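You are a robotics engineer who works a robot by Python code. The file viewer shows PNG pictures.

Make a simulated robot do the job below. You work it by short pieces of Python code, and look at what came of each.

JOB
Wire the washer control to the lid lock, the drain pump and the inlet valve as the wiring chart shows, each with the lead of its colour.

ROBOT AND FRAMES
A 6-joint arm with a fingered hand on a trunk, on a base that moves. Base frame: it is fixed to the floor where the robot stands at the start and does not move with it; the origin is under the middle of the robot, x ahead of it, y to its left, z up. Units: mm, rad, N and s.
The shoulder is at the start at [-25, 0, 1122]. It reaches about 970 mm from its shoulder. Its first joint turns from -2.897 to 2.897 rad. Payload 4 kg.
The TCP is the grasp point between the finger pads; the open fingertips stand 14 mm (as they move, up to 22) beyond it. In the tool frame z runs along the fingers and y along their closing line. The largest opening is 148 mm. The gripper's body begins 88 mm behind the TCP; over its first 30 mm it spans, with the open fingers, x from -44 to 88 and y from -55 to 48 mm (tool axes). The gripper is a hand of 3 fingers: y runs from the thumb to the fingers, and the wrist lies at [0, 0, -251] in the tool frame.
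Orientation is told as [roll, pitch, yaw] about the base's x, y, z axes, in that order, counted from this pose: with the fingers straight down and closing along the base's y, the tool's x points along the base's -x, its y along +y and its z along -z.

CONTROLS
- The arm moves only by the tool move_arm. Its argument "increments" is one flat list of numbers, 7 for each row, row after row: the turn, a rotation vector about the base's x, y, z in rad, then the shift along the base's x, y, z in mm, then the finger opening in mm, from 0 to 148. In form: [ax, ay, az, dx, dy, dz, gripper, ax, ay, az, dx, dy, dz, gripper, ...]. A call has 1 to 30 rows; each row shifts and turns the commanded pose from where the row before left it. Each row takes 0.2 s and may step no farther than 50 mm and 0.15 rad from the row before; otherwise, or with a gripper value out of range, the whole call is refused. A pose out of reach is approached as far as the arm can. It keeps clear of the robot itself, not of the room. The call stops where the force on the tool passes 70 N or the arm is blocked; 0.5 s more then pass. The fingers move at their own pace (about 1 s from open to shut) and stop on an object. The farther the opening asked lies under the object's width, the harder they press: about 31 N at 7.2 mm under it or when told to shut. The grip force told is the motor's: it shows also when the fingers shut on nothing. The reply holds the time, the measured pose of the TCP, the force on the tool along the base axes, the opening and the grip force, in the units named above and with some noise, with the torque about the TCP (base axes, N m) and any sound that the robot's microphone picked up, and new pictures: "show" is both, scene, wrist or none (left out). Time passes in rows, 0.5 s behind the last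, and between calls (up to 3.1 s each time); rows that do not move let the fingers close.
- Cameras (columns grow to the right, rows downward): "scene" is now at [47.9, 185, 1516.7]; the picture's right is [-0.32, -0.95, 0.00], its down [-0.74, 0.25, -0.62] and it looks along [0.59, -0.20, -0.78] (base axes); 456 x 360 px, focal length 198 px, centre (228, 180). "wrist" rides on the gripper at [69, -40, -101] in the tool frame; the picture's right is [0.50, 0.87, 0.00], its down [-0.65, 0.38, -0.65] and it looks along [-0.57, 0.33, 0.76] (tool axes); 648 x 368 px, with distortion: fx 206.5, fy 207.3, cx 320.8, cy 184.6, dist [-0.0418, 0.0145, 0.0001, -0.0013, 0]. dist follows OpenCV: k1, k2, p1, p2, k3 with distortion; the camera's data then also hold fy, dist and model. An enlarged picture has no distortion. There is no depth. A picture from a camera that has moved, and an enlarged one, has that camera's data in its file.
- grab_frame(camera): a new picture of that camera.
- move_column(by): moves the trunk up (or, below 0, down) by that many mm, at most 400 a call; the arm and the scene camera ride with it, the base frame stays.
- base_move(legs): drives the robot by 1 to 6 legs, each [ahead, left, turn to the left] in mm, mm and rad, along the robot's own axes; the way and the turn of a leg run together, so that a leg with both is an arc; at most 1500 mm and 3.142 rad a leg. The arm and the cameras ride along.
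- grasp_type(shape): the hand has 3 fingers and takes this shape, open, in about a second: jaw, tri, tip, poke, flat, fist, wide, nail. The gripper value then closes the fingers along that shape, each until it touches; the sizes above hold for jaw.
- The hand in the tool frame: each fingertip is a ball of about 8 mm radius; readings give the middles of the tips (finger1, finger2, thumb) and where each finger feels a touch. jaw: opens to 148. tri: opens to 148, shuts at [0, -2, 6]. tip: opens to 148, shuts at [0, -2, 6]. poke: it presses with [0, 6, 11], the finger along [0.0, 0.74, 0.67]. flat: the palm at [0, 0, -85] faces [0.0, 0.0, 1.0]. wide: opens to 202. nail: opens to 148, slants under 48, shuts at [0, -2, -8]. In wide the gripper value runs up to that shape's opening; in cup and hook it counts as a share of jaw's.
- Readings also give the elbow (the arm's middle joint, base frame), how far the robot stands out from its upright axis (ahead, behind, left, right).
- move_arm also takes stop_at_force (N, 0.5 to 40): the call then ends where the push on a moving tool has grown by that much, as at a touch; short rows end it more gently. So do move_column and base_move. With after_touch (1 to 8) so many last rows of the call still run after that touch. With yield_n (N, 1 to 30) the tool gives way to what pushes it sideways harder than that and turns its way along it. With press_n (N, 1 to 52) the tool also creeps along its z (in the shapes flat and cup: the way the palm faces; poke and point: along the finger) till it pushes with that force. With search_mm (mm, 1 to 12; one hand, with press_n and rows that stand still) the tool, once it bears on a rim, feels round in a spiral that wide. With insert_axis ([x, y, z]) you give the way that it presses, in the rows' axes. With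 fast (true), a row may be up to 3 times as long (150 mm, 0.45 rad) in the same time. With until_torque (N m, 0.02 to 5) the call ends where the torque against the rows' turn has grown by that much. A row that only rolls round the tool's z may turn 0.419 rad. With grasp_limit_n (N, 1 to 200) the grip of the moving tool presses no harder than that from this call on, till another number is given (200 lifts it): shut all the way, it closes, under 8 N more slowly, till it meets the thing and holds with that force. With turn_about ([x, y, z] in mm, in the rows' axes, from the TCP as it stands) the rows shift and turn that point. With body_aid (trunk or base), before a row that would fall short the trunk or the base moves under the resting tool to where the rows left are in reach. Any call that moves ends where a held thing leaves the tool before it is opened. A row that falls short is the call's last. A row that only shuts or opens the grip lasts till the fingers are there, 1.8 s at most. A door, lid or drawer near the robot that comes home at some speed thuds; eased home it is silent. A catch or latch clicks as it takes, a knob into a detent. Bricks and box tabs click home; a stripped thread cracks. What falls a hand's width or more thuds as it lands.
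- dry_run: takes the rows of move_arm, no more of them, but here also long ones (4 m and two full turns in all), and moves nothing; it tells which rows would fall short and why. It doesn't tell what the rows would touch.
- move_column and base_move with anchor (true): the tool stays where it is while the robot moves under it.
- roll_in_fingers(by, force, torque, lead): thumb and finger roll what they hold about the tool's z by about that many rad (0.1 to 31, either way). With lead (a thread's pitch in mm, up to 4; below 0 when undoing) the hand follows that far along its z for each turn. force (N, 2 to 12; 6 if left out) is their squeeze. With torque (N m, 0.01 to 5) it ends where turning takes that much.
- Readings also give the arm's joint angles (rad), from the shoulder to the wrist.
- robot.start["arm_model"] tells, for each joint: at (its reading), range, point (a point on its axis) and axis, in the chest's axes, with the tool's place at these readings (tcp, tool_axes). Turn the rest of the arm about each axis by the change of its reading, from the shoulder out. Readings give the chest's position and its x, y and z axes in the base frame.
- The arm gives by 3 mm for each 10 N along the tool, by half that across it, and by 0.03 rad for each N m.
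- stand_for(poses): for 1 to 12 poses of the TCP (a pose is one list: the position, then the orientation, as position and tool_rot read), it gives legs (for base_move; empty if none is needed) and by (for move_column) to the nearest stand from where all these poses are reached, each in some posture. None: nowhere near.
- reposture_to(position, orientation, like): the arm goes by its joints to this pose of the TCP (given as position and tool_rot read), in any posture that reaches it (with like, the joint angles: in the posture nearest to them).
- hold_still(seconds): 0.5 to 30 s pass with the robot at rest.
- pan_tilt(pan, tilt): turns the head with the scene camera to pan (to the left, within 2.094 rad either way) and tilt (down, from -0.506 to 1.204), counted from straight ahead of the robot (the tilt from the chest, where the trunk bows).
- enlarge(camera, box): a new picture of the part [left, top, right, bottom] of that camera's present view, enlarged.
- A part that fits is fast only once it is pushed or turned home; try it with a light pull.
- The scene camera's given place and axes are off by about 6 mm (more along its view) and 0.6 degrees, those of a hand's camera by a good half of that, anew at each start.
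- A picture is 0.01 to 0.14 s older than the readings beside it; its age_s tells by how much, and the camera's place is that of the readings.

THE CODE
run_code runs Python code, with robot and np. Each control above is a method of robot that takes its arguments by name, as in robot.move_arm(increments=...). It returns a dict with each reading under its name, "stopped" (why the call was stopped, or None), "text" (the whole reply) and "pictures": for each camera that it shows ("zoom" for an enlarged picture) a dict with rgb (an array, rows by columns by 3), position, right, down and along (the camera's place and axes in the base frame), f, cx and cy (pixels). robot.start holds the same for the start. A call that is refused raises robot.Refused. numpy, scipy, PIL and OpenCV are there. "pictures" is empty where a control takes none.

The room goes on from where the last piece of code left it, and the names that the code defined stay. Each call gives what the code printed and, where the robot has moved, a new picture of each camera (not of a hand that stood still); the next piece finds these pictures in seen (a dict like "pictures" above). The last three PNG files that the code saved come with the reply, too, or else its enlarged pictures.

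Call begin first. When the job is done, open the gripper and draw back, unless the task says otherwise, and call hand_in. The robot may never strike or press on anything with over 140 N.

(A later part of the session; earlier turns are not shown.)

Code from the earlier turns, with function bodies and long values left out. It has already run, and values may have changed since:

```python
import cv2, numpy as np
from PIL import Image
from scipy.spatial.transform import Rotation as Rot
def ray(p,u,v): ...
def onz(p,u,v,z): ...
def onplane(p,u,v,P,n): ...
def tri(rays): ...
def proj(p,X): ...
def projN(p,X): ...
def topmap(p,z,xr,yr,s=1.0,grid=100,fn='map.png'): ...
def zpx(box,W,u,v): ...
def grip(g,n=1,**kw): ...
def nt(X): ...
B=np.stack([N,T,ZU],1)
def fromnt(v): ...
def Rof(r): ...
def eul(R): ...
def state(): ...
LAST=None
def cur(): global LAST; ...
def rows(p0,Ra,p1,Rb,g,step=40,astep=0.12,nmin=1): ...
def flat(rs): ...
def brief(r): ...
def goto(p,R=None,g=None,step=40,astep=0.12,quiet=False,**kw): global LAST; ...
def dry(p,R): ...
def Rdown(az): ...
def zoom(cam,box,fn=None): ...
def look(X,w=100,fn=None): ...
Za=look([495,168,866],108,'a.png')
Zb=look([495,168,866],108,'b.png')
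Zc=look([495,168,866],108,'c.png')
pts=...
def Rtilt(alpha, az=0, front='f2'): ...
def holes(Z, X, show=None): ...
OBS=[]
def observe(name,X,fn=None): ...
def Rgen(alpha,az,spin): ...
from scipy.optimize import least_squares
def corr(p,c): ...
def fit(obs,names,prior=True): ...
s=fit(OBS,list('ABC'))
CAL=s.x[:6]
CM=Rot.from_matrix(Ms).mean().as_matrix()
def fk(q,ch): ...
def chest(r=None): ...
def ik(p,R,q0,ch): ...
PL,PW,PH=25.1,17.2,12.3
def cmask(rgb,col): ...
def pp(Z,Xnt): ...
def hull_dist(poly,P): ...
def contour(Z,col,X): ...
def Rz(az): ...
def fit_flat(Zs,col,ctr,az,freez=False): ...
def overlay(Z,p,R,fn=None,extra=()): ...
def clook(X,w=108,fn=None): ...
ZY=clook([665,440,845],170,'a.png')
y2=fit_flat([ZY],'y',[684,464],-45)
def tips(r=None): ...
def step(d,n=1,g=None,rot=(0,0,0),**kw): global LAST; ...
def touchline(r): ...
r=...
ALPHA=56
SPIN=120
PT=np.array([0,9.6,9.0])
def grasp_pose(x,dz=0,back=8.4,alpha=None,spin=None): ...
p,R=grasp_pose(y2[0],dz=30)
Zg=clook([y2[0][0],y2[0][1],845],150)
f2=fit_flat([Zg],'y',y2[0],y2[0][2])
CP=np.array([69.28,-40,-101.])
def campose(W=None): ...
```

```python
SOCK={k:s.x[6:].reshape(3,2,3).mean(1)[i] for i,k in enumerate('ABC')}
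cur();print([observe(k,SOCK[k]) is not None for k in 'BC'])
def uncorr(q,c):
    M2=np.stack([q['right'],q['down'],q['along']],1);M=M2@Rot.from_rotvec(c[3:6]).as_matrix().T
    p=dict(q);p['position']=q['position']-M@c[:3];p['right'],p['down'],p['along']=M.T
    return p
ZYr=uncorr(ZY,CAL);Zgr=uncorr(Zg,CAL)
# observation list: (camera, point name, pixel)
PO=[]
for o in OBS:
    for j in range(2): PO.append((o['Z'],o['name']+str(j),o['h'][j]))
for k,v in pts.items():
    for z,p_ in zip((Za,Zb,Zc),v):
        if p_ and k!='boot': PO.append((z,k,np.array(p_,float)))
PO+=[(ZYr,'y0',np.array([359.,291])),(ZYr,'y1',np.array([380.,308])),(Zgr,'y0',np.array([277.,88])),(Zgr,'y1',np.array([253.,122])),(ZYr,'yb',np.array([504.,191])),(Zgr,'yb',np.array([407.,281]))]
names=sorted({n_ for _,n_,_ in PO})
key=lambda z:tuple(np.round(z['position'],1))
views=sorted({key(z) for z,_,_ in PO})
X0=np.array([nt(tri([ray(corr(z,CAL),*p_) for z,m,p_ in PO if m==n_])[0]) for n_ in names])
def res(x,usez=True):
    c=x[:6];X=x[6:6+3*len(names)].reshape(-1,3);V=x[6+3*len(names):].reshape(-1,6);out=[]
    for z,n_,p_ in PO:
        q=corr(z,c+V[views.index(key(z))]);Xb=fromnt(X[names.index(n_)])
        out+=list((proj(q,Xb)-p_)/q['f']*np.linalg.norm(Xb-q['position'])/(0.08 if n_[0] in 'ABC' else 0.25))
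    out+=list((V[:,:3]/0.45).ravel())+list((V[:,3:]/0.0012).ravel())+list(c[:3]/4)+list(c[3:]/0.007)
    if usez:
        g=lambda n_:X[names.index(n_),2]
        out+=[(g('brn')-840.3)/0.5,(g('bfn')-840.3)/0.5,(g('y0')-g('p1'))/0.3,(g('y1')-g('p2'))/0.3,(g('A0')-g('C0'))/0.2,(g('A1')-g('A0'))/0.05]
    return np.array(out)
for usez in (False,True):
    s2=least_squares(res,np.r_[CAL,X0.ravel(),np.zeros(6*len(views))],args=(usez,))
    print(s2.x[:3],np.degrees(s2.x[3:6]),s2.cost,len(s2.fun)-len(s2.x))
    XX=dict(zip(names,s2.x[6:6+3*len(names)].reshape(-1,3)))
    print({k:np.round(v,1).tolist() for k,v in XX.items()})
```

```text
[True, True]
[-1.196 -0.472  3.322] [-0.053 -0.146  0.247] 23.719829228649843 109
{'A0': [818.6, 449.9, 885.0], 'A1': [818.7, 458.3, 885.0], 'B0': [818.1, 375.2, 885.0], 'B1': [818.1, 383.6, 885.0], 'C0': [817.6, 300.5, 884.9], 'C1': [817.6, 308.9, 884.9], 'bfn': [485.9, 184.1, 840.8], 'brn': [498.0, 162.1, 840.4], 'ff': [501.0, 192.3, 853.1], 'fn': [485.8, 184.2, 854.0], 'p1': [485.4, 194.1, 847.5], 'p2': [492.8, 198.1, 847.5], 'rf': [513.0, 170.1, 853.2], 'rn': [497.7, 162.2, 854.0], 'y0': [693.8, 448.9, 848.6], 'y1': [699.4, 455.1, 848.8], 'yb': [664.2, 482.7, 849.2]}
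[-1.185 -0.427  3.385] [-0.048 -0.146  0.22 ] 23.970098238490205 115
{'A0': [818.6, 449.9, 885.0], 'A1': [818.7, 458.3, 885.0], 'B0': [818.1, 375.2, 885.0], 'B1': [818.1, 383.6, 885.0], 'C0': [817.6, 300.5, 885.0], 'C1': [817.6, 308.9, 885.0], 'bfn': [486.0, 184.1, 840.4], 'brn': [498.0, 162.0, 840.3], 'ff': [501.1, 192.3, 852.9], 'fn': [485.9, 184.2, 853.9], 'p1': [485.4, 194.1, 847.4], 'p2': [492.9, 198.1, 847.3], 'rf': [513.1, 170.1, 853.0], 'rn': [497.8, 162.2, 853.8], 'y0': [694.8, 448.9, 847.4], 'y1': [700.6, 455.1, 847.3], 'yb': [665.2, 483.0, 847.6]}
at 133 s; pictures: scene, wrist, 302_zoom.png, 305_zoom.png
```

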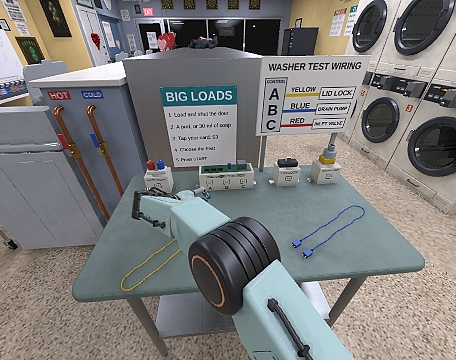

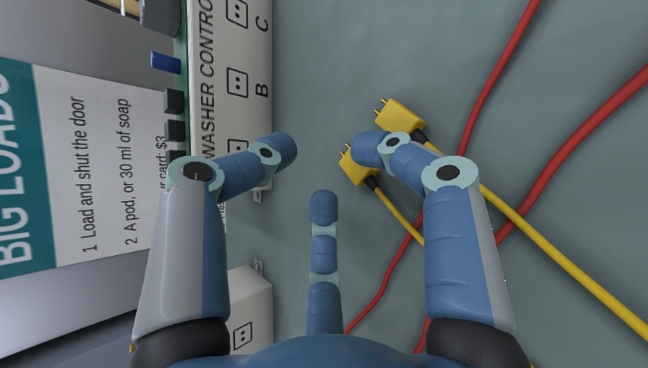

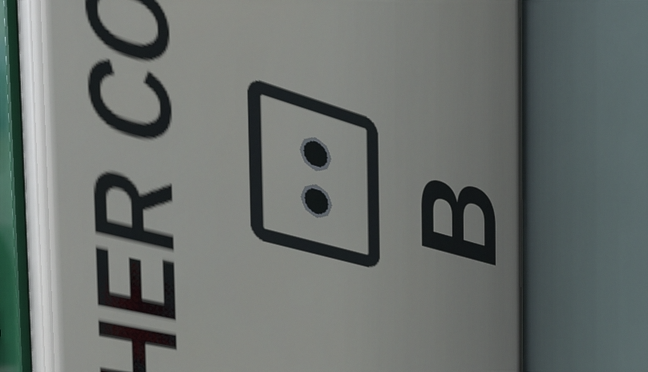

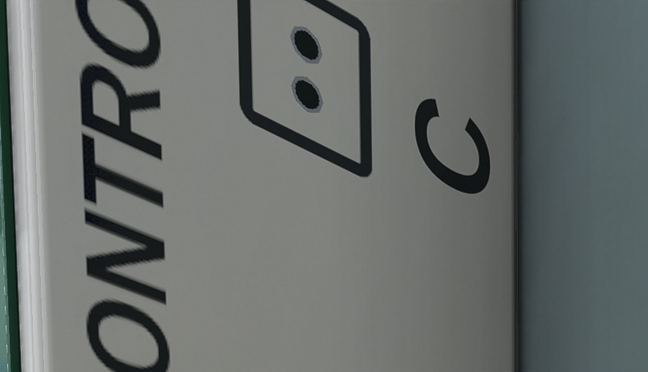

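```python
CAL=s2.x[:6].copy();TZ=840.3;PH=13.3
BOX=np.array([[x,y,z] for x in(-PL,0) for y in(-PW/2,PW/2) for z in(-PH/2,PH/2)])
SOCK={k:(XX[k+'0']+XX[k+'1'])/2 for k in 'ABC'}
ZY=corr(ZYr,CAL);Zg=corr(Zgr,CAL)
y1=fit_flat([ZY],'y',[653,437],-45);y2=fit_flat([ZY],'y',[684,464],-45)
overlay(Zg,*y2[1],'a.png')
p,R=grasp_pose(y2[0],dz=6)
goto(p,R,step=8)
Zg2=clook([y2[0][0],y2[0][1],847],150);overlay(Zg2,*y2[1],'b.png');print(touchline(LAST),tips())
```

```text
plug centre [650.702 437.63  -40.883   0.   ] rms 0.59873205685475
plug centre [682.42  467.047 -44.594   0.   ] rms 0.6088085260633178
pos(nt) [673.222 474.441 870.7  ] eul [-0.976  0.009  0.404] F(nt) [0.297 0.335 3.1  ] gap 37.3 gf 0.1 stop None
['touch: [[33.3, 14.9, 4.8], -, -]'] [[655.653 458.764 858.911]
 [687.834 492.592 856.113]
 [687.984 460.936 889.889]]
at 135 s; pictures: scene, wrist, a.png, b.png
```

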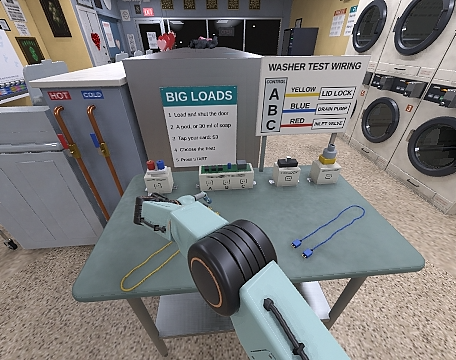

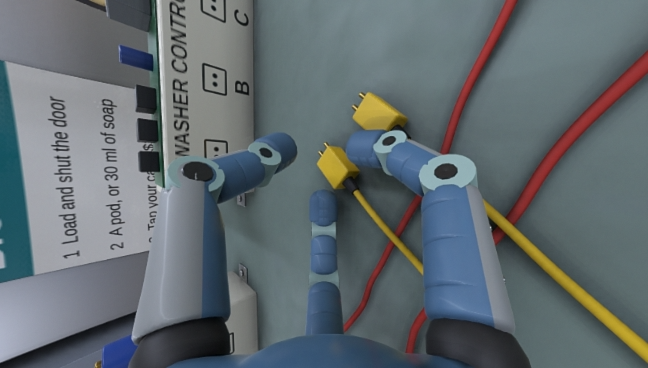

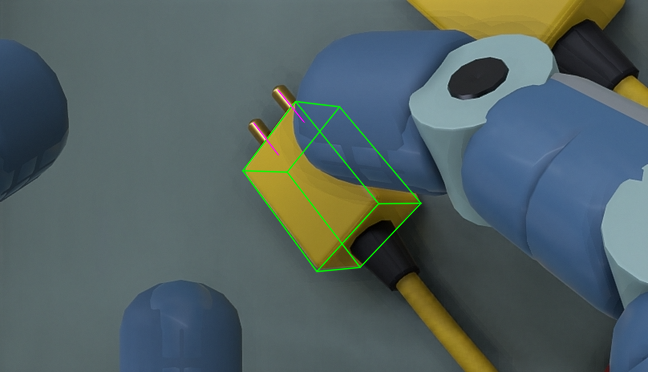

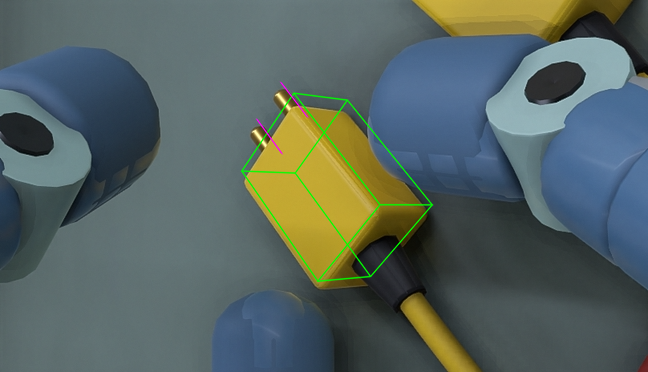

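```python
step([0,0,30],3)
p,R=grasp_pose(y1[0],dz=45)
goto(p+[12,-12,0],R,g=36)
Zg=clook([y1[0][0],y1[0][1],847],200,'a.png')
goto(p+[0,0,-33],R,step=10)
Zg2=clook([y1[0][0],y1[0][1],847],150);overlay(Zg2,*y1[1],'b.png');print(touchline(LAST),tips(),p)
```

```text
pos(nt) [655.65  433.966 907.2  ] eul [-0.978 -0.002  0.481] F(nt) [-0.038  0.631 -0.1  ] gap 36.1 gf 0.1 stop None
pos(nt) [643.155 443.601 874.9  ] eul [-0.979 -0.002  0.478] F(nt) [ 0.019 -0.316  0.7  ] gap 36.1 gf 0.1 stop None
[] [[626.598 427.673 860.884]
 [656.522 462.875 860.561]
 [657.578 430.745 893.242]] [642.768 444.498 907.791]
at 139 s; pictures: scene, wrist, a.png, b.png
```

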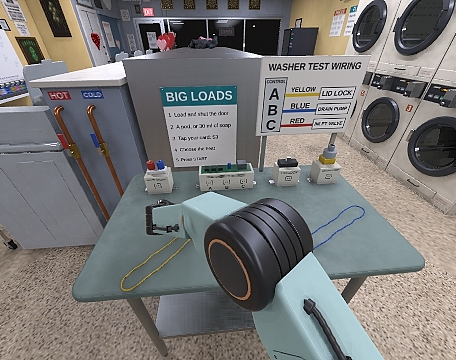

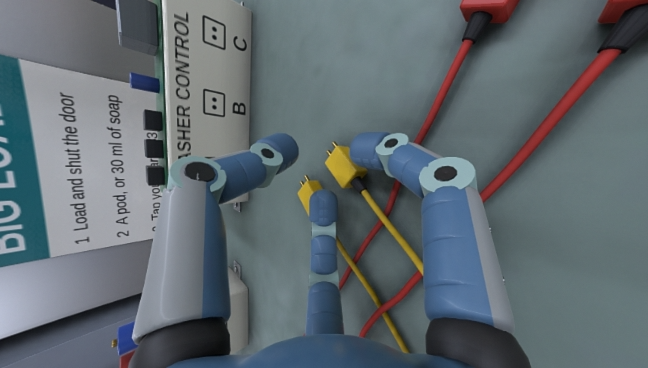

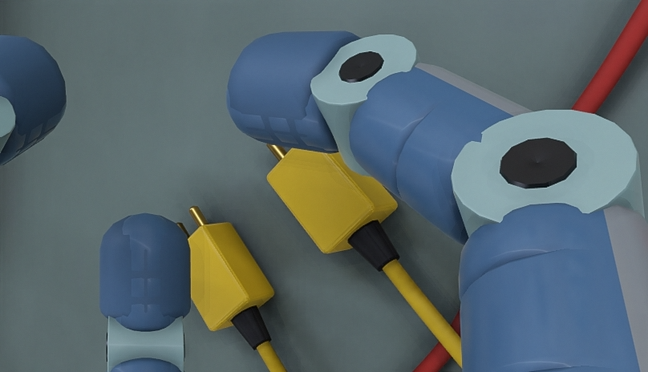

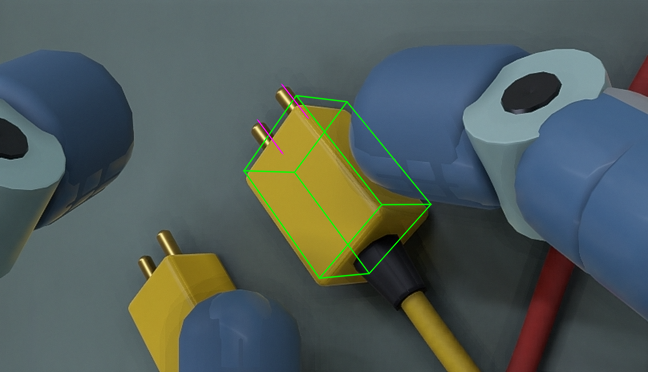

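```python
step(Rz(y1[0][2])@[0,0.8,0])
r=step([0,0,-14],14,stop_at_force=2);print(brief(r));print(touchline(r),tips())
Zg2=clook([y1[0][0],y1[0][1],847],150);overlay(Zg2,*y1[1],'b.png')
```

```text
pos(nt) [644.359 445.163 863.9  ] eul [-0.977  0.     0.477] F(nt) [-1.224 -0.708  1.1  ] gap 35.7 gf 0.0 stop stopped in row 14: the force on the tool changed by as much as was asked; the commanded pose now lies on the row's line, as far along as the tool got
["stopped in row 14: the force on the tool changed by as much as was asked; the commanded pose now lies on the row's line, as far along as the tool got"] [[628.174 429.145 850.514]
 [657.067 463.122 850.239]
 [658.821 432.297 882.204]]
at 143 s; pictures: scene, wrist, b.png
```

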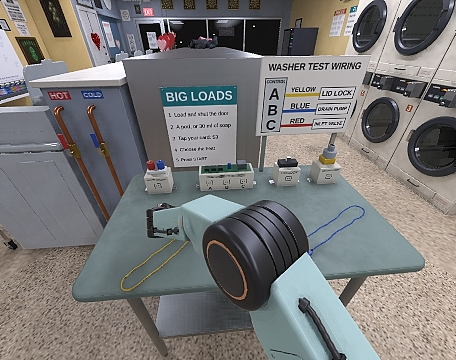

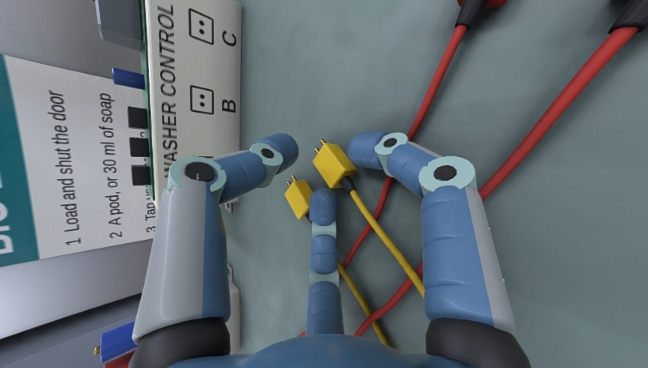

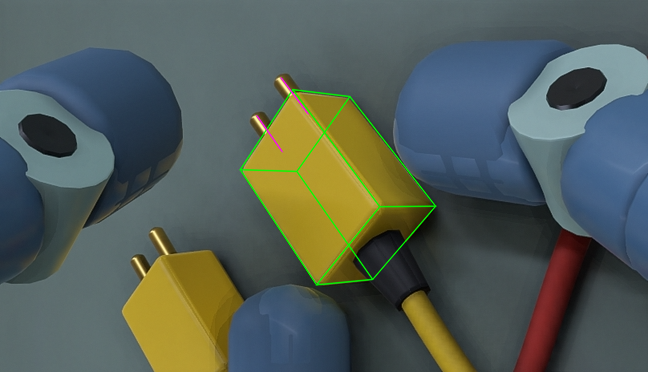

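```python
for g in (31,27,23):
    r=step([0,0,0],2,g=g);print(g,brief(r)[-75:]);print('  ',r['fingertips'],r.get('touch'))
Zg2=clook([y1[0][0],y1[0][1],847],150);overlay(Zg2,*y1[1],'b.png')
```

```text
31 0.979 -0.002  0.475] F(nt) [-0.193 -0.271  0.35 ] gap 30.7 gf 0.0 stop None
   [[19.5, 11.1, 5.6], [-20.7, 12.5, 5.4], [0.3, -23.3, 6.1]] None
27 0.979 -0.002  0.475] F(nt) [-0.085 -0.217  0.23 ] gap 24.9 gf 0.1 stop None
   [[18.2, 9.9, 6.8], [-17.9, 10.8, 6.1], [0.6, -21.5, 6.5]] None
23 0.979 -0.002  0.475] F(nt) [-0.19   0.312  0.16 ] gap 23.2 gf 0.0 stop None
   [[17.3, 9.9, 6.2], [-17.3, 10.0, 6.0], [0.1, -20.1, 5.4]] None
at 146 s; pictures: scene, wrist, b.png
```

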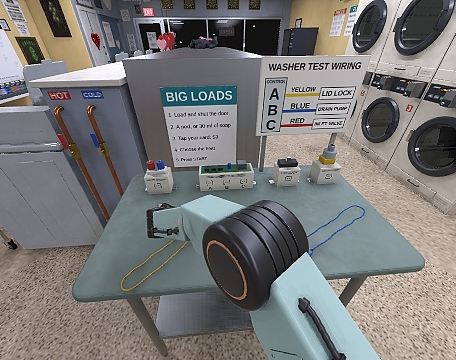

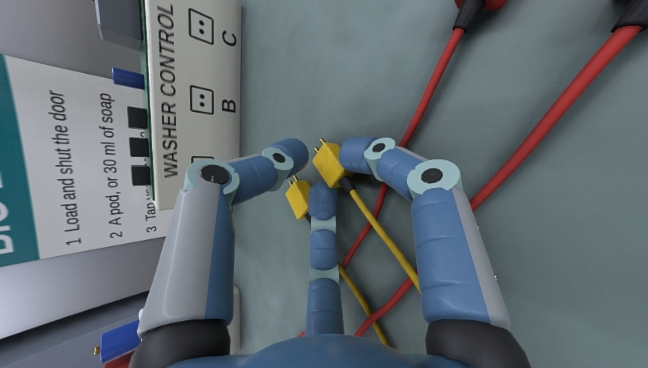

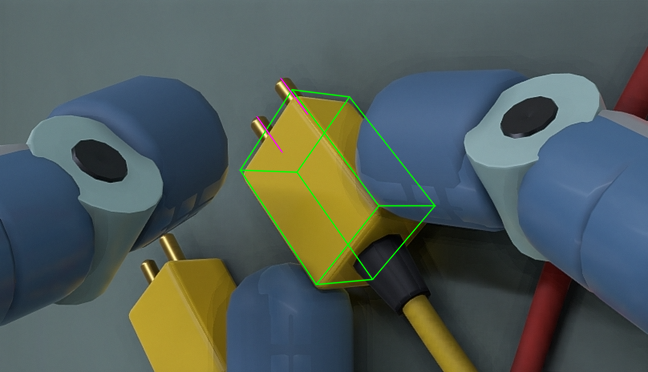

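```python
step(Rz(y1[0][2])@[2,0,0])
r=step([0,0,-6],10,stop_at_force=2);print(brief(r)[:120]);print(r.get('touch'),tips())
for g in (19,15):
    r=step([0,0,0],2,g=g);print(g,brief(r));print('  ',r['fingertips'],r.get('touch'))
Zg2=clook([y1[0][0],y1[0][1],847],150);overlay(Zg2,*y1[1],'b.png')
```

```text
pos(nt) [644.754 442.304 860.5  ] eul [-0.977  0.001  0.477] F(nt) [0.78  0.206 1.5  ] gap 23.2 gf 0.1 stop stopped in r
None [[633.68  430.448 849.731]
 [655.572 455.803 848.837]
 [656.604 431.972 874.138]]
19 pos(nt) [644.549 442.545 860.5  ] eul [-0.977  0.001  0.477] F(nt) [-0.349 -0.205  1.13 ] gap 18.8 gf 0.1 stop None
   [[16.2, 8.5, 5.9], [-16.4, 9.4, 6.4], [0.1, -17.7, 5.1]] [[9.5, 8.7, 5.7], [-9.6, 8.6, 5.7], None]
15 pos(nt) [644.809 442.434 860.2  ] eul [-0.977 -0.001  0.477] F(nt) [-0.726  0.064  0.01 ] gap 15.4 gf 0.2 stop None
   [[16.5, 8.3, 6.1], [-16.4, 6.8, 5.6], [0.0, -15.6, 6.7]] [[8.8, 6.3, 5.6], [-8.5, 6.8, 6.4], None]
at 151 s; pictures: scene, wrist, b.png
```

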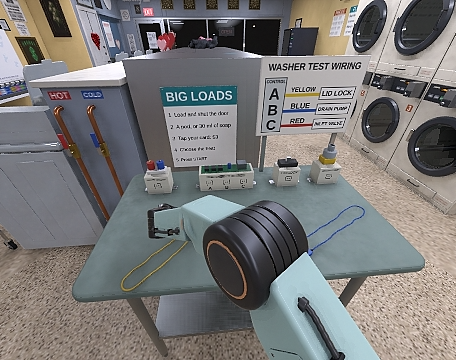

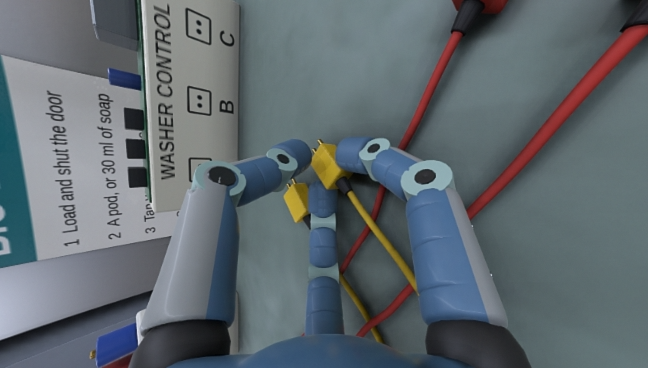

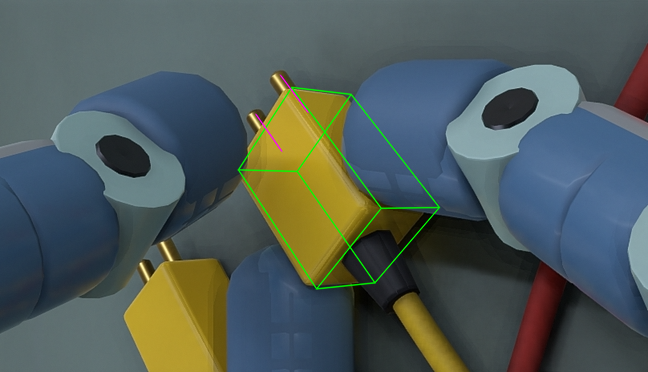

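```python
for g in (11,7,3):
    r=step([0,0,0],2,g=g);print(g,brief(r));print('  ',r['fingertips'],r.get('touch'))
    Zg2=clook([y1[0][0],y1[0][1],847],150);overlay(Zg2,*y1[1],'g%d.png'%g)
    if r['gripper_force']>8: break
```

```text
11 pos(nt) [644.772 442.527 860.2  ] eul [-0.977 -0.001  0.477] F(nt) [-0.081 -0.227  0.24 ] gap 13.5 gf 11.7 stop None
   [[14.0, 3.6, 4.0], [-14.3, 3.8, 4.9], [0.0, -6.6, 1.5]] [[9.8, 3.1, 4.7], [-8.6, 3.5, 4.4], [0.1, -1.8, 5.3]]
at 152 s; pictures: scene, wrist, g11.png
```

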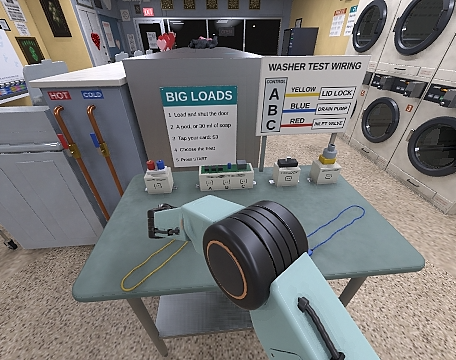

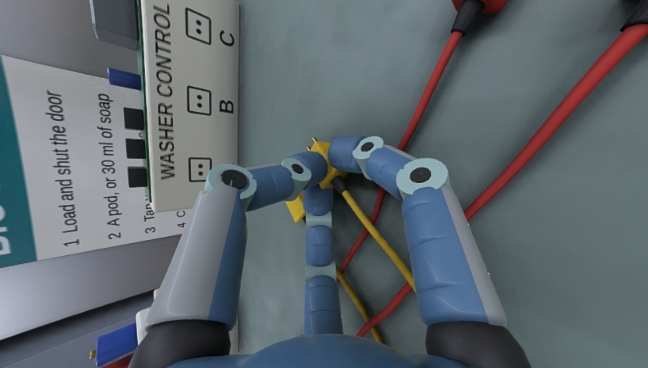

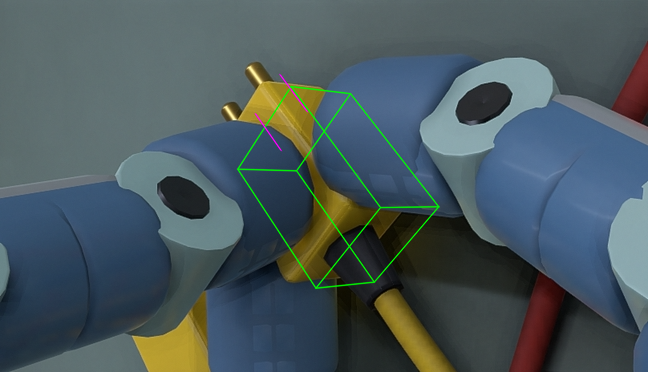

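```python
r=step([0,0,32],4);print(brief(r));print('  ',r['fingertips'],r.get('touch'))
BOXW=[270,115,378,176.33]
Zh=corr(zoom('wrist',[265,125,385,205],'a.png'),CAL)
r=robot.hold_still(seconds=3);print(brief(r));print('  ',r['fingertips'],r.get('touch'))
Zh2=corr(zoom('wrist',[265,125,385,205],'b.png'),CAL)
S=robot.grab_frame(camera='scene')['pictures']['scene']
```

```text
pos(nt) [645.365 443.196 892.5  ] eul [-0.977 -0.001  0.477] F(nt) [ 0.13  -0.055  0.1  ] gap 12.4 gf 8.1 stop None
   [[15.3, 3.0, 6.0], [-13.4, 4.0, 6.2], [0.0, -7.2, 3.2]] [[8.6, 3.1, 6.7], [-9.3, 4.3, 5.7], [-0.3, -2.4, 5.7]]
pos(nt) [645.495 443.141 892.3  ] eul [-0.979 -0.004  0.477] F(nt) [-0.015  0.091 -0.11 ] gap 12.5 gf 7.7 stop None
   [[14.5, 3.2, 5.1], [-13.4, 4.0, 6.2], [0.0, -7.2, 3.2]] [[9.1, 3.1, 5.8], [-8.6, 3.8, 5.9], [-0.7, -1.4, 6.5]]
at 156 s; pictures: scene, wrist, a.png, b.png
```

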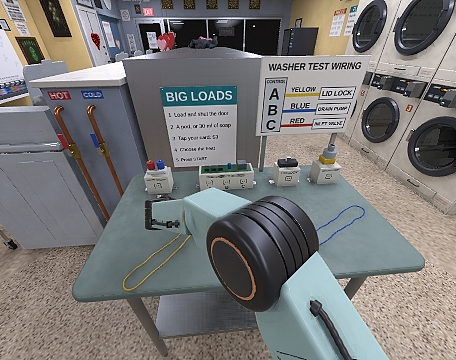

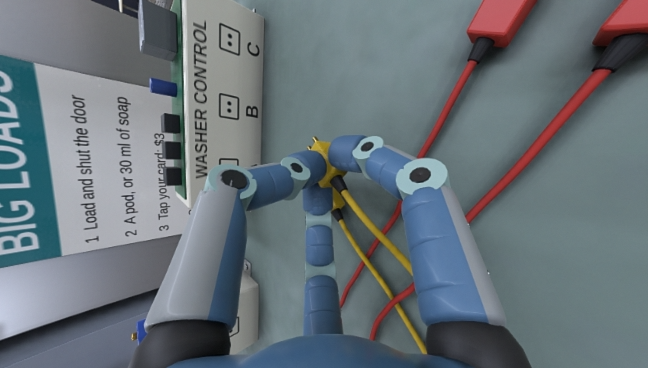

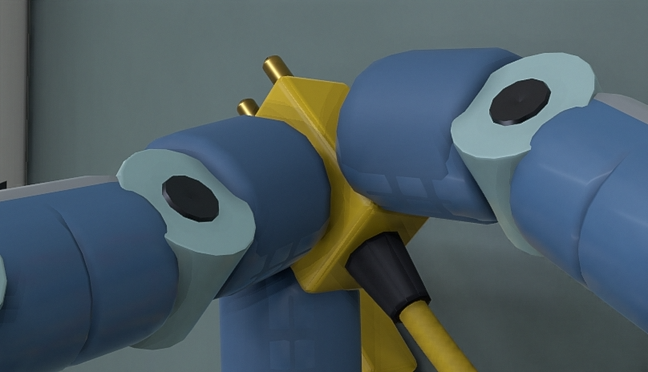

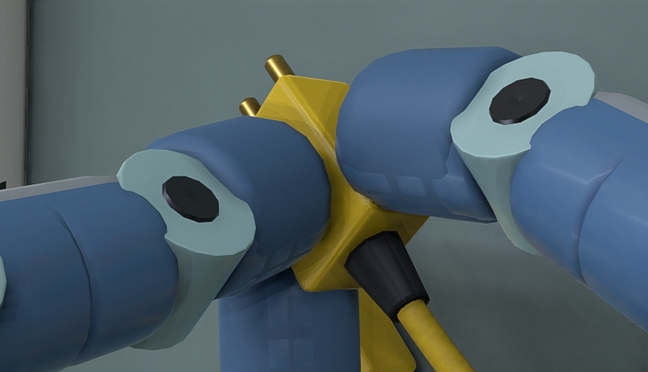

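```python
MP={'pr':[9,-4.2,0],'pl':[9,4.2,0],'ftr':[0,-PW/2,PH/2],'fbr':[0,-PW/2,-PH/2],'ftl':[0,PW/2,PH/2],'fbl':[0,PW/2,-PH/2],
    'rtr':[-PL,-PW/2,PH/2],'rbr':[-PL,-PW/2,-PH/2],'rtl':[-PL,PW/2,PH/2],'rbl':[-PL,PW/2,-PH/2],'boot':[-PL-10.6,0,0]}
def tool_from(Z):
    return campose(uncorr(Z,CAL))
def pnp(Z,clicks,R_init,p_init):
    M=np.array([MP[k] for k in clicks],float);U=np.array(list(clicks.values()),float)
    def pose(x): return p_init+x[:3],Rot.from_rotvec(x[3:]).as_matrix()@R_init
    def f(x):
        p,R=pose(x);return (pp(Z,M@R.T+p)-U).ravel()
    s=least_squares(f,np.zeros(6));p,R=pose(s.x)
    print('face',p,'ypr',Rot.from_matrix(R).as_euler('ZYX',degrees=True),'res',np.round(s.fun,1))
    return p,R
def inhand(Z,p,R):
    tp,tR=tool_from(Z);return tR.T@(fromnt(p)-tp),tR.T@B@R
h=pnp(Zh2,{'pr':(273,60),'pl':(245,103),'ftr':(281,73),'fbr':(352,82),'rtl':(304,293),'rtr':(373,205),'boot':(412,311)},Rz(-41),np.array([660,430,880.]))
print(inhand(Zh2,*h)[0]);overlay(Zh2,*h,'a.png')
r=step([0,0,0],3,g=7);print(brief(r));print('  ',r['fingertips'],r.get('touch'))
r=robot.hold_still(seconds=3);print(brief(r));print('  ',r['fingertips'],r.get('touch'))
Zh3=corr(zoom('wrist',[265,125,385,205],'b.png'),CAL)
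```

```text
face [660.473 428.699 883.119] ypr [-41.275   1.424   0.336] res [ 0.1  0.   1.6 -0.2  0.7 -0.8 -2.5  0.3 -0.3  0.5 -0.1  0.   0.5  0.2]
[ 1.077 -5.117 22.775]
pos(nt) [645.495 443.141 892.3  ] eul [-0.979 -0.004  0.477] F(nt) [-0.254 -0.091  0.02 ] gap 12.8 gf 24.6 stop None
   [[14.3, 1.9, 4.5], [-14.0, 3.1, 5.3], [-0.5, -4.6, 0.9]] [[8.9, 2.2, 5.0], [-9.2, 2.8, 5.4], [-0.2, -1.3, 5.0]]
pos(nt) [645.495 443.141 892.3  ] eul [-0.979 -0.004  0.477] F(nt) [ 0.026 -0.119 -0.1  ] gap 12.7 gf 24.2 stop None
   [[14.4, 2.9, 5.1], [-13.1, 3.0, 5.4], [-0.5, -4.6, 0.9]] [[9.2, 3.2, 4.6], [-9.0, 3.0, 5.4], [-0.8, -0.4, 3.8]]
at 160 s; pictures: scene, wrist, a.png, b.png
```

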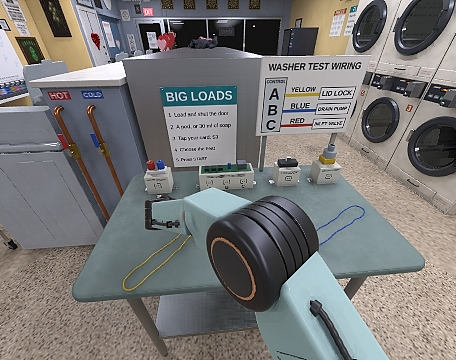

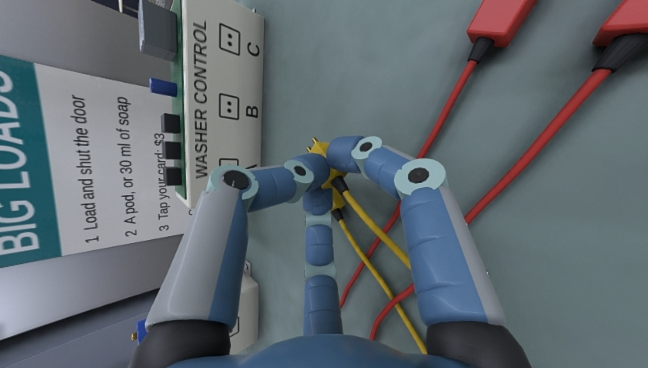

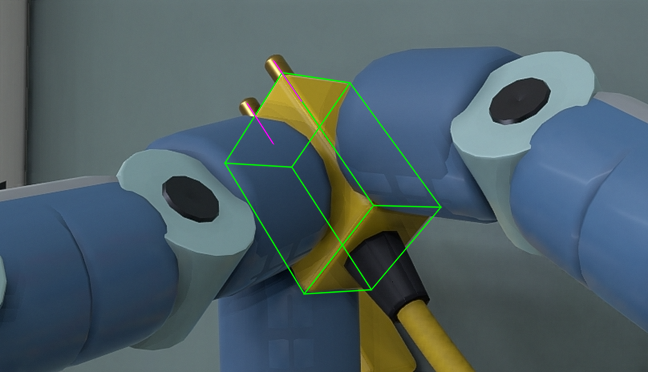

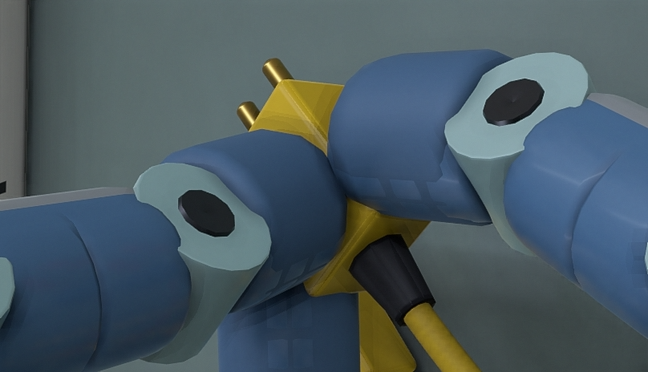

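```python
goto([680,420,925],Rgen(56,-20,120),step=20,astep=0.08)
goto([700,425,925],Rgen(56,0,120),step=20,astep=0.08);print(LAST['joint angles'])
r=robot.base_move(legs=[[0,-325,0]]);LAST=r;print(r['text'])
r=robot.pan_tilt(pan=0.15,tilt=0.6)
```

```text
pos(nt) [679.61 420.21 925.7 ] eul [-0.978  0.006  0.835] F(nt) [ 0.036  0.446 -0.7  ] gap 12.2 gf 23.7 stop None
pos(nt) [699.86  425.872 923.8  ] eul [-0.973  0.     1.194] F(nt) [-0.017 -0.761  0.3  ] gap 11.6 gf 21.1 stop None
[-0.386, 0.442, 0.0, 1.618, -1.763, 0.358, -1.215]
t: 167.3
position: [686.7, -169.0, 923.5]
tool_rot: [-0.973, -0.002, 1.194]
wrist_force: [0.5, -0.4, -0.3]
ft_torque: [-0.02, 0.01, 0.04]
finger_gap: 11.6
gripper_force: 20.6
shape: jaw
fingertips: [[14.4, 2.9, 5.1], [-14.2, 3.3, 5.1], [0.3, -5.0, 2.4]]
touch: [[8.8, 3.2, 5.5], [-9.3, 3.1, 5.1], [0.3, -0.6, 5.5]]
joint angles: [-0.386, 0.442, 0.0, 1.618, -1.763, 0.358, -1.213]
elbow: [198.3, -110.0, 1250.0]
trunk travel left (down, up): [-124.0, 193.0]
robot x, y, heading: [-14.9, -97.4, -0.385]
stands out: [697.0, 317.0, 343.0, 260.0]
chest position: [-78.6, -74.9, 980.8]
chest axes: [[0.9087, -0.363, -0.206], [0.371, 0.9286, 0.0], [0.1913, -0.0764, 0.9786]]
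head pan, tilt: [-0.098, 0.602]
at 168 s; pictures: scene, wrist
```

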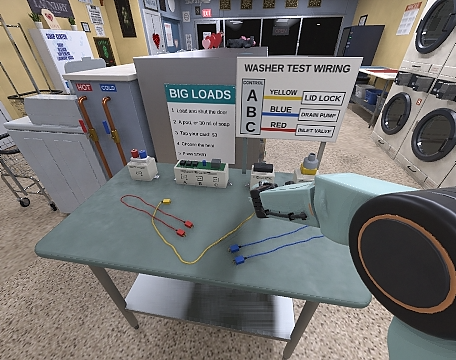

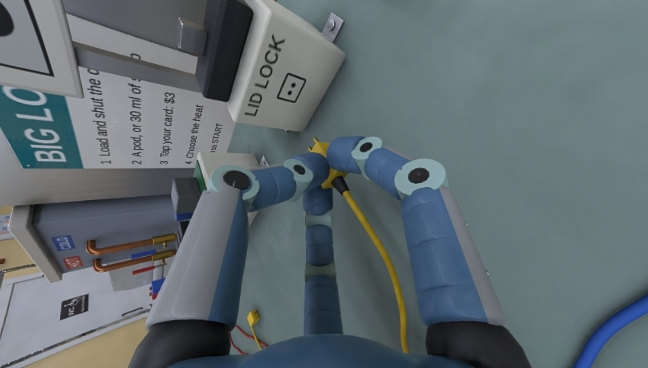

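```python
def survey(name,X0,moves,save=True):
    rs=[[],[]];X=np.array(X0,float);Zs=[]
    for i,m in enumerate([None]+list(moves)):
        if m is not None: step(m,max(1,int(np.ceil(np.linalg.norm(m)/15))))
        cur()
        Z=clook(X,108,'s%d.png'%(i%2) if save else None);h=holes(Z,X)
        if h is None: print('no holes',i);continue
        Zs.append((Z,h))
        print(i,nt(np.array(LAST['position'])),[nt(onz(Z,*a,885.0)) for a in h])
        for j in range(2): rs[j].append(ray(Z,*h[j]))
        if len(Zs)==1: X=np.mean([nt(onz(Z,*a,885.0)) for a in h],0)
    H=[tri(r_) for r_ in rs];print([(nt(a),np.round(e,1)) for a,e in H])
    return np.array([nt(a) for a,_ in H]),Zs
W=corr(seen['wrist'],CAL);X=nt(onz(W,292,88,885));print(X, nt(onz(W,345,53,TZ)),nt(onz(W,303,131,TZ)))
HL,ZL=survey('L',X,[[30,-35,-10],[10,50,-5],[5,-15,25],[5,0,-35]])
```

```text
[817.688  99.438 885.   ] [823.446  50.101 840.3  ] [820.834 149.219 840.3  ]
0 [700.162  99.104 923.5  ] [array([817.777,  96.265, 885.   ]), array([817.861, 104.751, 885.   ])]
1 [729.954  62.796 912.6  ] [array([816.839,  93.98 , 885.   ]), array([816.907, 102.377, 885.   ])]
2 [740.305 112.654 908.7  ] [array([816.964,  95.813, 885.   ]), array([817.028, 104.262, 885.   ])]
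3 [743.486  98.305 934.4  ] [array([817.152,  94.064, 885.   ]), array([817.232, 102.442, 885.   ])]
4 [749.54  98.26 899.7 ] [array([817.196,  94.614, 885.   ]), array([817.267, 103.018, 885.   ])]
[(array([820.357,  96.514, 882.343]), array([1. , 0.2, 0.5, 1.1, 0.3])), (array([820.52 , 105.177, 882.267]), array([1. , 0.2, 0.6, 1.1, 0.2]))]
at 175 s; pictures: scene, wrist, s1.png, s0.png
```

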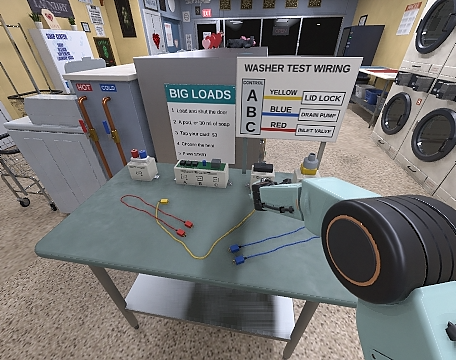

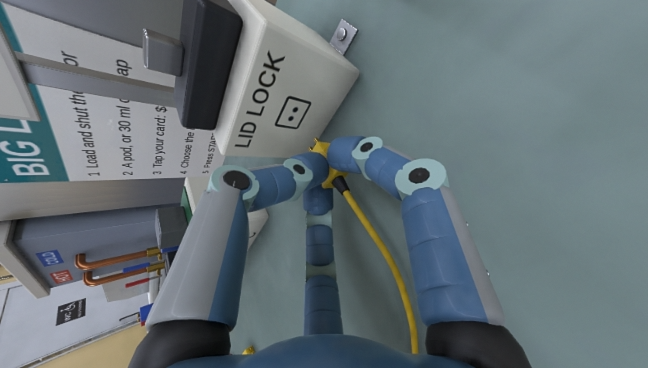

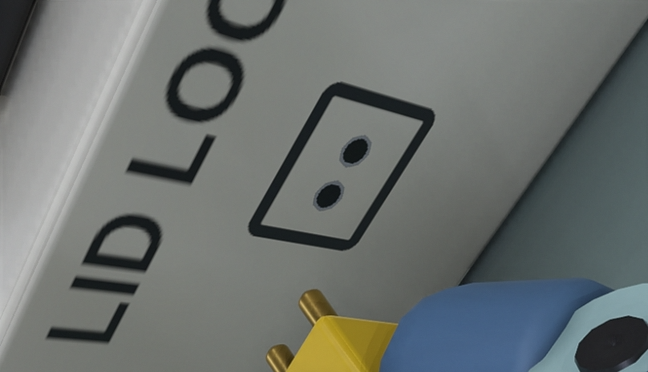

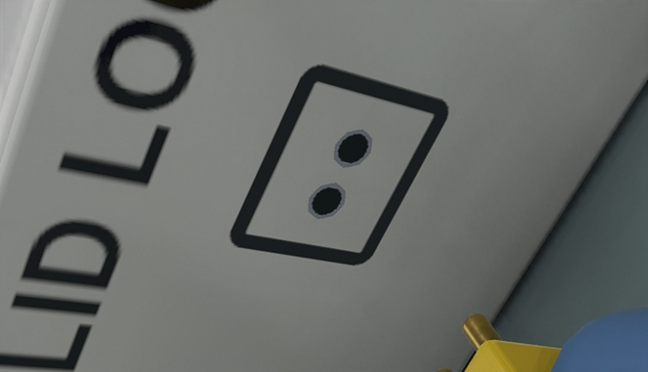

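```python
SOCK['L']=np.array([817.1,98.9,885.0])
def big(Z,fn='big.png',k=2,box=(180,30,480,345),im=None):
    im=Z['rgb'] if im is None else im
    c=np.ascontiguousarray(im[box[1]:box[3],box[0]:box[2]])
    c=cv2.resize(c,None,fx=3,fy=3,interpolation=cv2.INTER_CUBIC)
    for x in range((box[0]//20+1)*20,box[2],20):
        X=int((x-box[0]+0.5)*3);cv2.line(c,(X,0),(X,8),(255,255,255),1);cv2.putText(c,str(x),(X-12,20),0,0.4,(255,255,255),1)
        for y in range((box[1]//20+1)*20,box[3],20):
            Y=int((y-box[1]+0.5)*3);c[Y-1:Y+1,X-1:X+1]=(255,0,0)
    for y in range((box[1]//20+1)*20,box[3],20):
        Y=int((y-box[1]+0.5)*3);cv2.line(c,(0,Y),(8,Y),(255,255,255),1);cv2.putText(c,str(y),(10,Y+4),0,0.4,(255,255,255),1)
    Image.fromarray(c).save(fn)
HB=[265,125,385,205]
Zh=corr(zoom('wrist',HB),CAL);big(Zh)
print(brief(LAST),LAST['fingertips'],LAST.get('touch'))
```

```text
pos(nt) [749.54  98.26 899.7 ] eul [-0.973 -0.002  1.194] F(nt) [-0.23 -0.34 -0.17] gap 11.4 gf 19.1 stop None [[14.4, 2.9, 5.1], [-13.4, 3.8, 5.0], [0.3, -5.0, 2.4]] [[8.7, 3.6, 5.4], [-9.2, 3.0, 5.3], [-0.1, 0.2, 4.2]]
at 175 s; pictures: big.png
```

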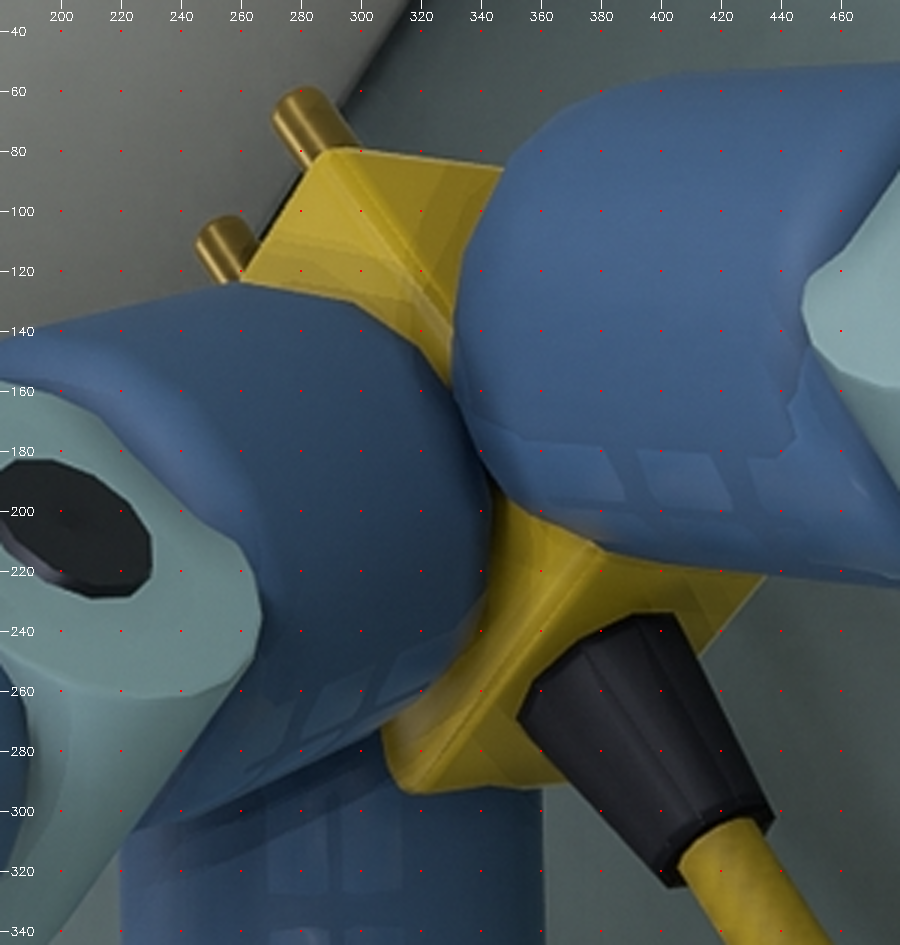

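```python
h=pnp(Zh,{'pr':(278,65),'pl':(252,108),'ftr':(288,78),'rtl':(313,296),'rtr':(381,211),'boot':(420,314)},Rz(0),np.array([772,98,890.]))
IH=inhand(Zh,*h);print(IH[0]);overlay(Zh,*h,'a.png')
FAZ=-0.4
def plug_target(name,gap,dt=0,dz=0):
    # tool pose that puts the pin tips 'gap' mm in front of the holes
    Rp=Rz(FAZ);p=SOCK[name]+Rp@[-9-gap,dt,dz]
    R=B@Rp@IH[1].T
    return p-nt(R@IH[0]),R
p,R=plug_target('L',8);print(p,eul(R))
goto(p,R,step=10,astep=0.03);print(LAST['joint angles'])
Zh=corr(zoom('wrist',[255,105,375,205]),CAL);print(Zh['rgb'].shape);Image.fromarray(Zh['rgb']).save('b.png')
```

```text
face [771.363  97.788 887.973] ypr [-0.337  0.62  -0.008] res [ 0.1  0.2 -0.1 -0.8  0.2  0.7 -0.4  0.8 -0.  -0.5  0.2 -0.4]
[ 0.16  -3.637 23.968]
[778.135  99.076 895.26 ] [-0.983 -0.002  1.192]
pos(nt) [778.897  98.96  894.1  ] eul [-0.979 -0.003  1.193] F(nt) [-0.965 -0.28   0.2  ] gap 12.4 gf 23.3 stop None
[-0.335, 0.658, 0.0, 1.295, -1.506, 0.305, -1.51]
(372, 648, 3)
at 177 s; pictures: scene, wrist, a.png, b.png
```

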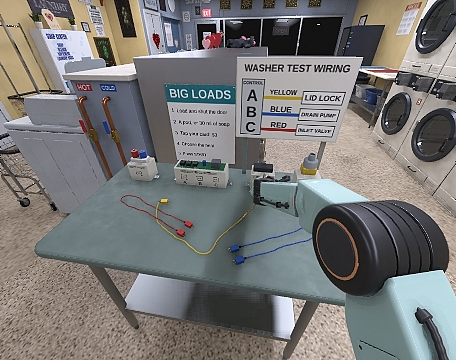

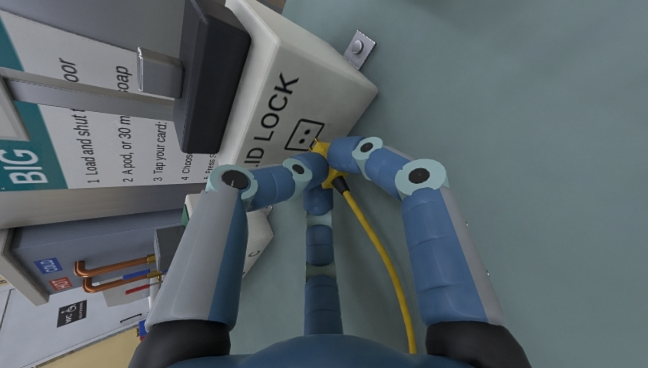

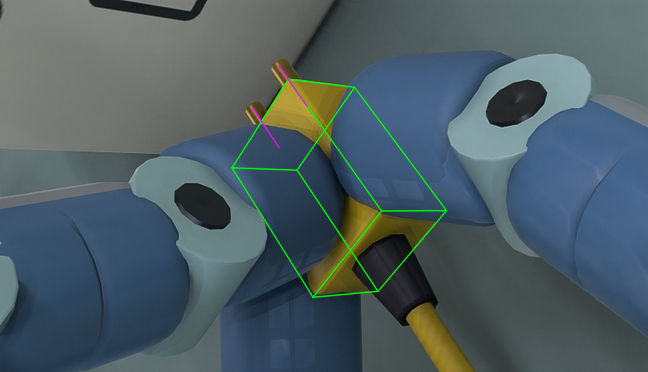

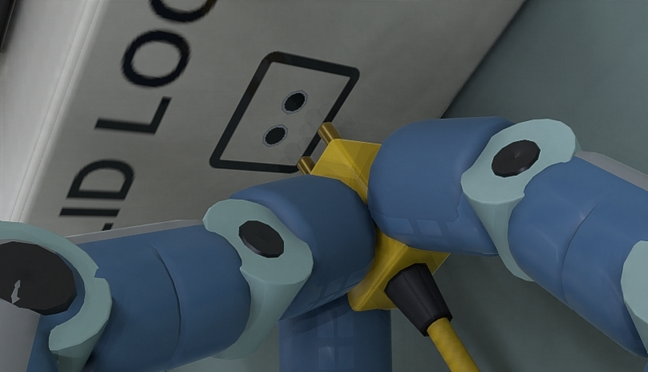

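```python
def socket_rel(name,box=(262,105,370,166.3)):
    Z=corr(zoom('wrist',box),CAL);h=holes(Z,SOCK[name])
    if h is None: return Z,None
    Rp=Rz(FAZ)
    def f(x): return np.r_[(pp(Z,np.array([x+Rp@[0,-4.2,0],x+Rp@[0,4.2,0]]))-np.array(h)).ravel()/0.15,(x-SOCK[name])/1.0]
    s=least_squares(f,SOCK[name]);return Z,s.x
def plug_now(Z):
    tp,tR=tool_from(Z);return nt(tp+tR@IH[0]),B.T@tR@IH[1]
Z,sx=socket_rel('L');p,R=plug_now(Z);tip=p+R@[9,0,0]
print('socket',sx,'tips',tip,'offset',Rz(FAZ).T@(sx-tip),Rot.from_matrix(R).as_euler('ZYX',degrees=True))
im=overlay(Z,p,R,extra=[p+R@[9+(sx-tip)[0],y,0] for y in(-4.2,4.2)]);big(Z,im=im,box=(170,70,470,330))
```

```text
socket [816.906  99.482 884.153] tips [808.656  98.474 882.133] offset [8.242 1.066 2.02 ] [-0.338  0.199  0.062]
at 177 s; pictures: big.png
```

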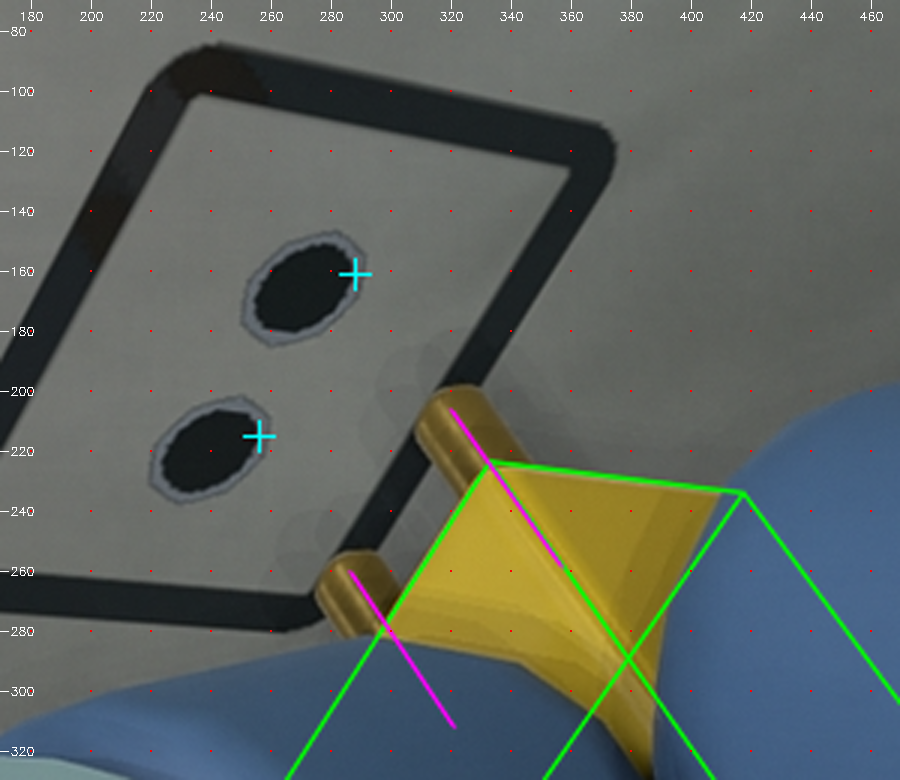

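```python
def measure(name,show=True):
    Z,sx=socket_rel(name);p,R=plug_now(Z);tip=p+R@[9,0,0]
    if sx is None:
        print('holes not found');big(Z,im=overlay(Z,p,R),box=(170,70,470,330));return None
    o=Rz(FAZ).T@(sx-tip)
    print('socket',sx,'tips',tip,'offset',o,Rot.from_matrix(R).as_euler('ZYX',degrees=True))
    if show: big(Z,im=overlay(Z,p,R,extra=[p+R@[9+o[0],y,0] for y in(-4.2,4.2)]),box=(170,70,470,330))
    return o
step([3,1.05,2.0],2);o=measure('L')
step([o[0]-3,o[1],o[2]],2);o=measure('L');print(brief(LAST))
```

```text
socket [817.531  99.354 885.321] tips [812.015  99.817 885.161] offset [ 5.519 -0.424  0.16 ] [-0.196  0.228  0.123]
socket [817.034  99.573 885.124] tips [814.98   99.714 885.033] offset [ 2.055 -0.126  0.091] [-0.333  0.156  0.006]
pos(nt) [784.337  99.638 897.1  ] eul [-0.981 -0.003  1.194] F(nt) [ 0.13  -0.055 -1.3  ] gap 11.2 gf 19.4 stop None
at 179 s; pictures: scene, wrist, big.png
```

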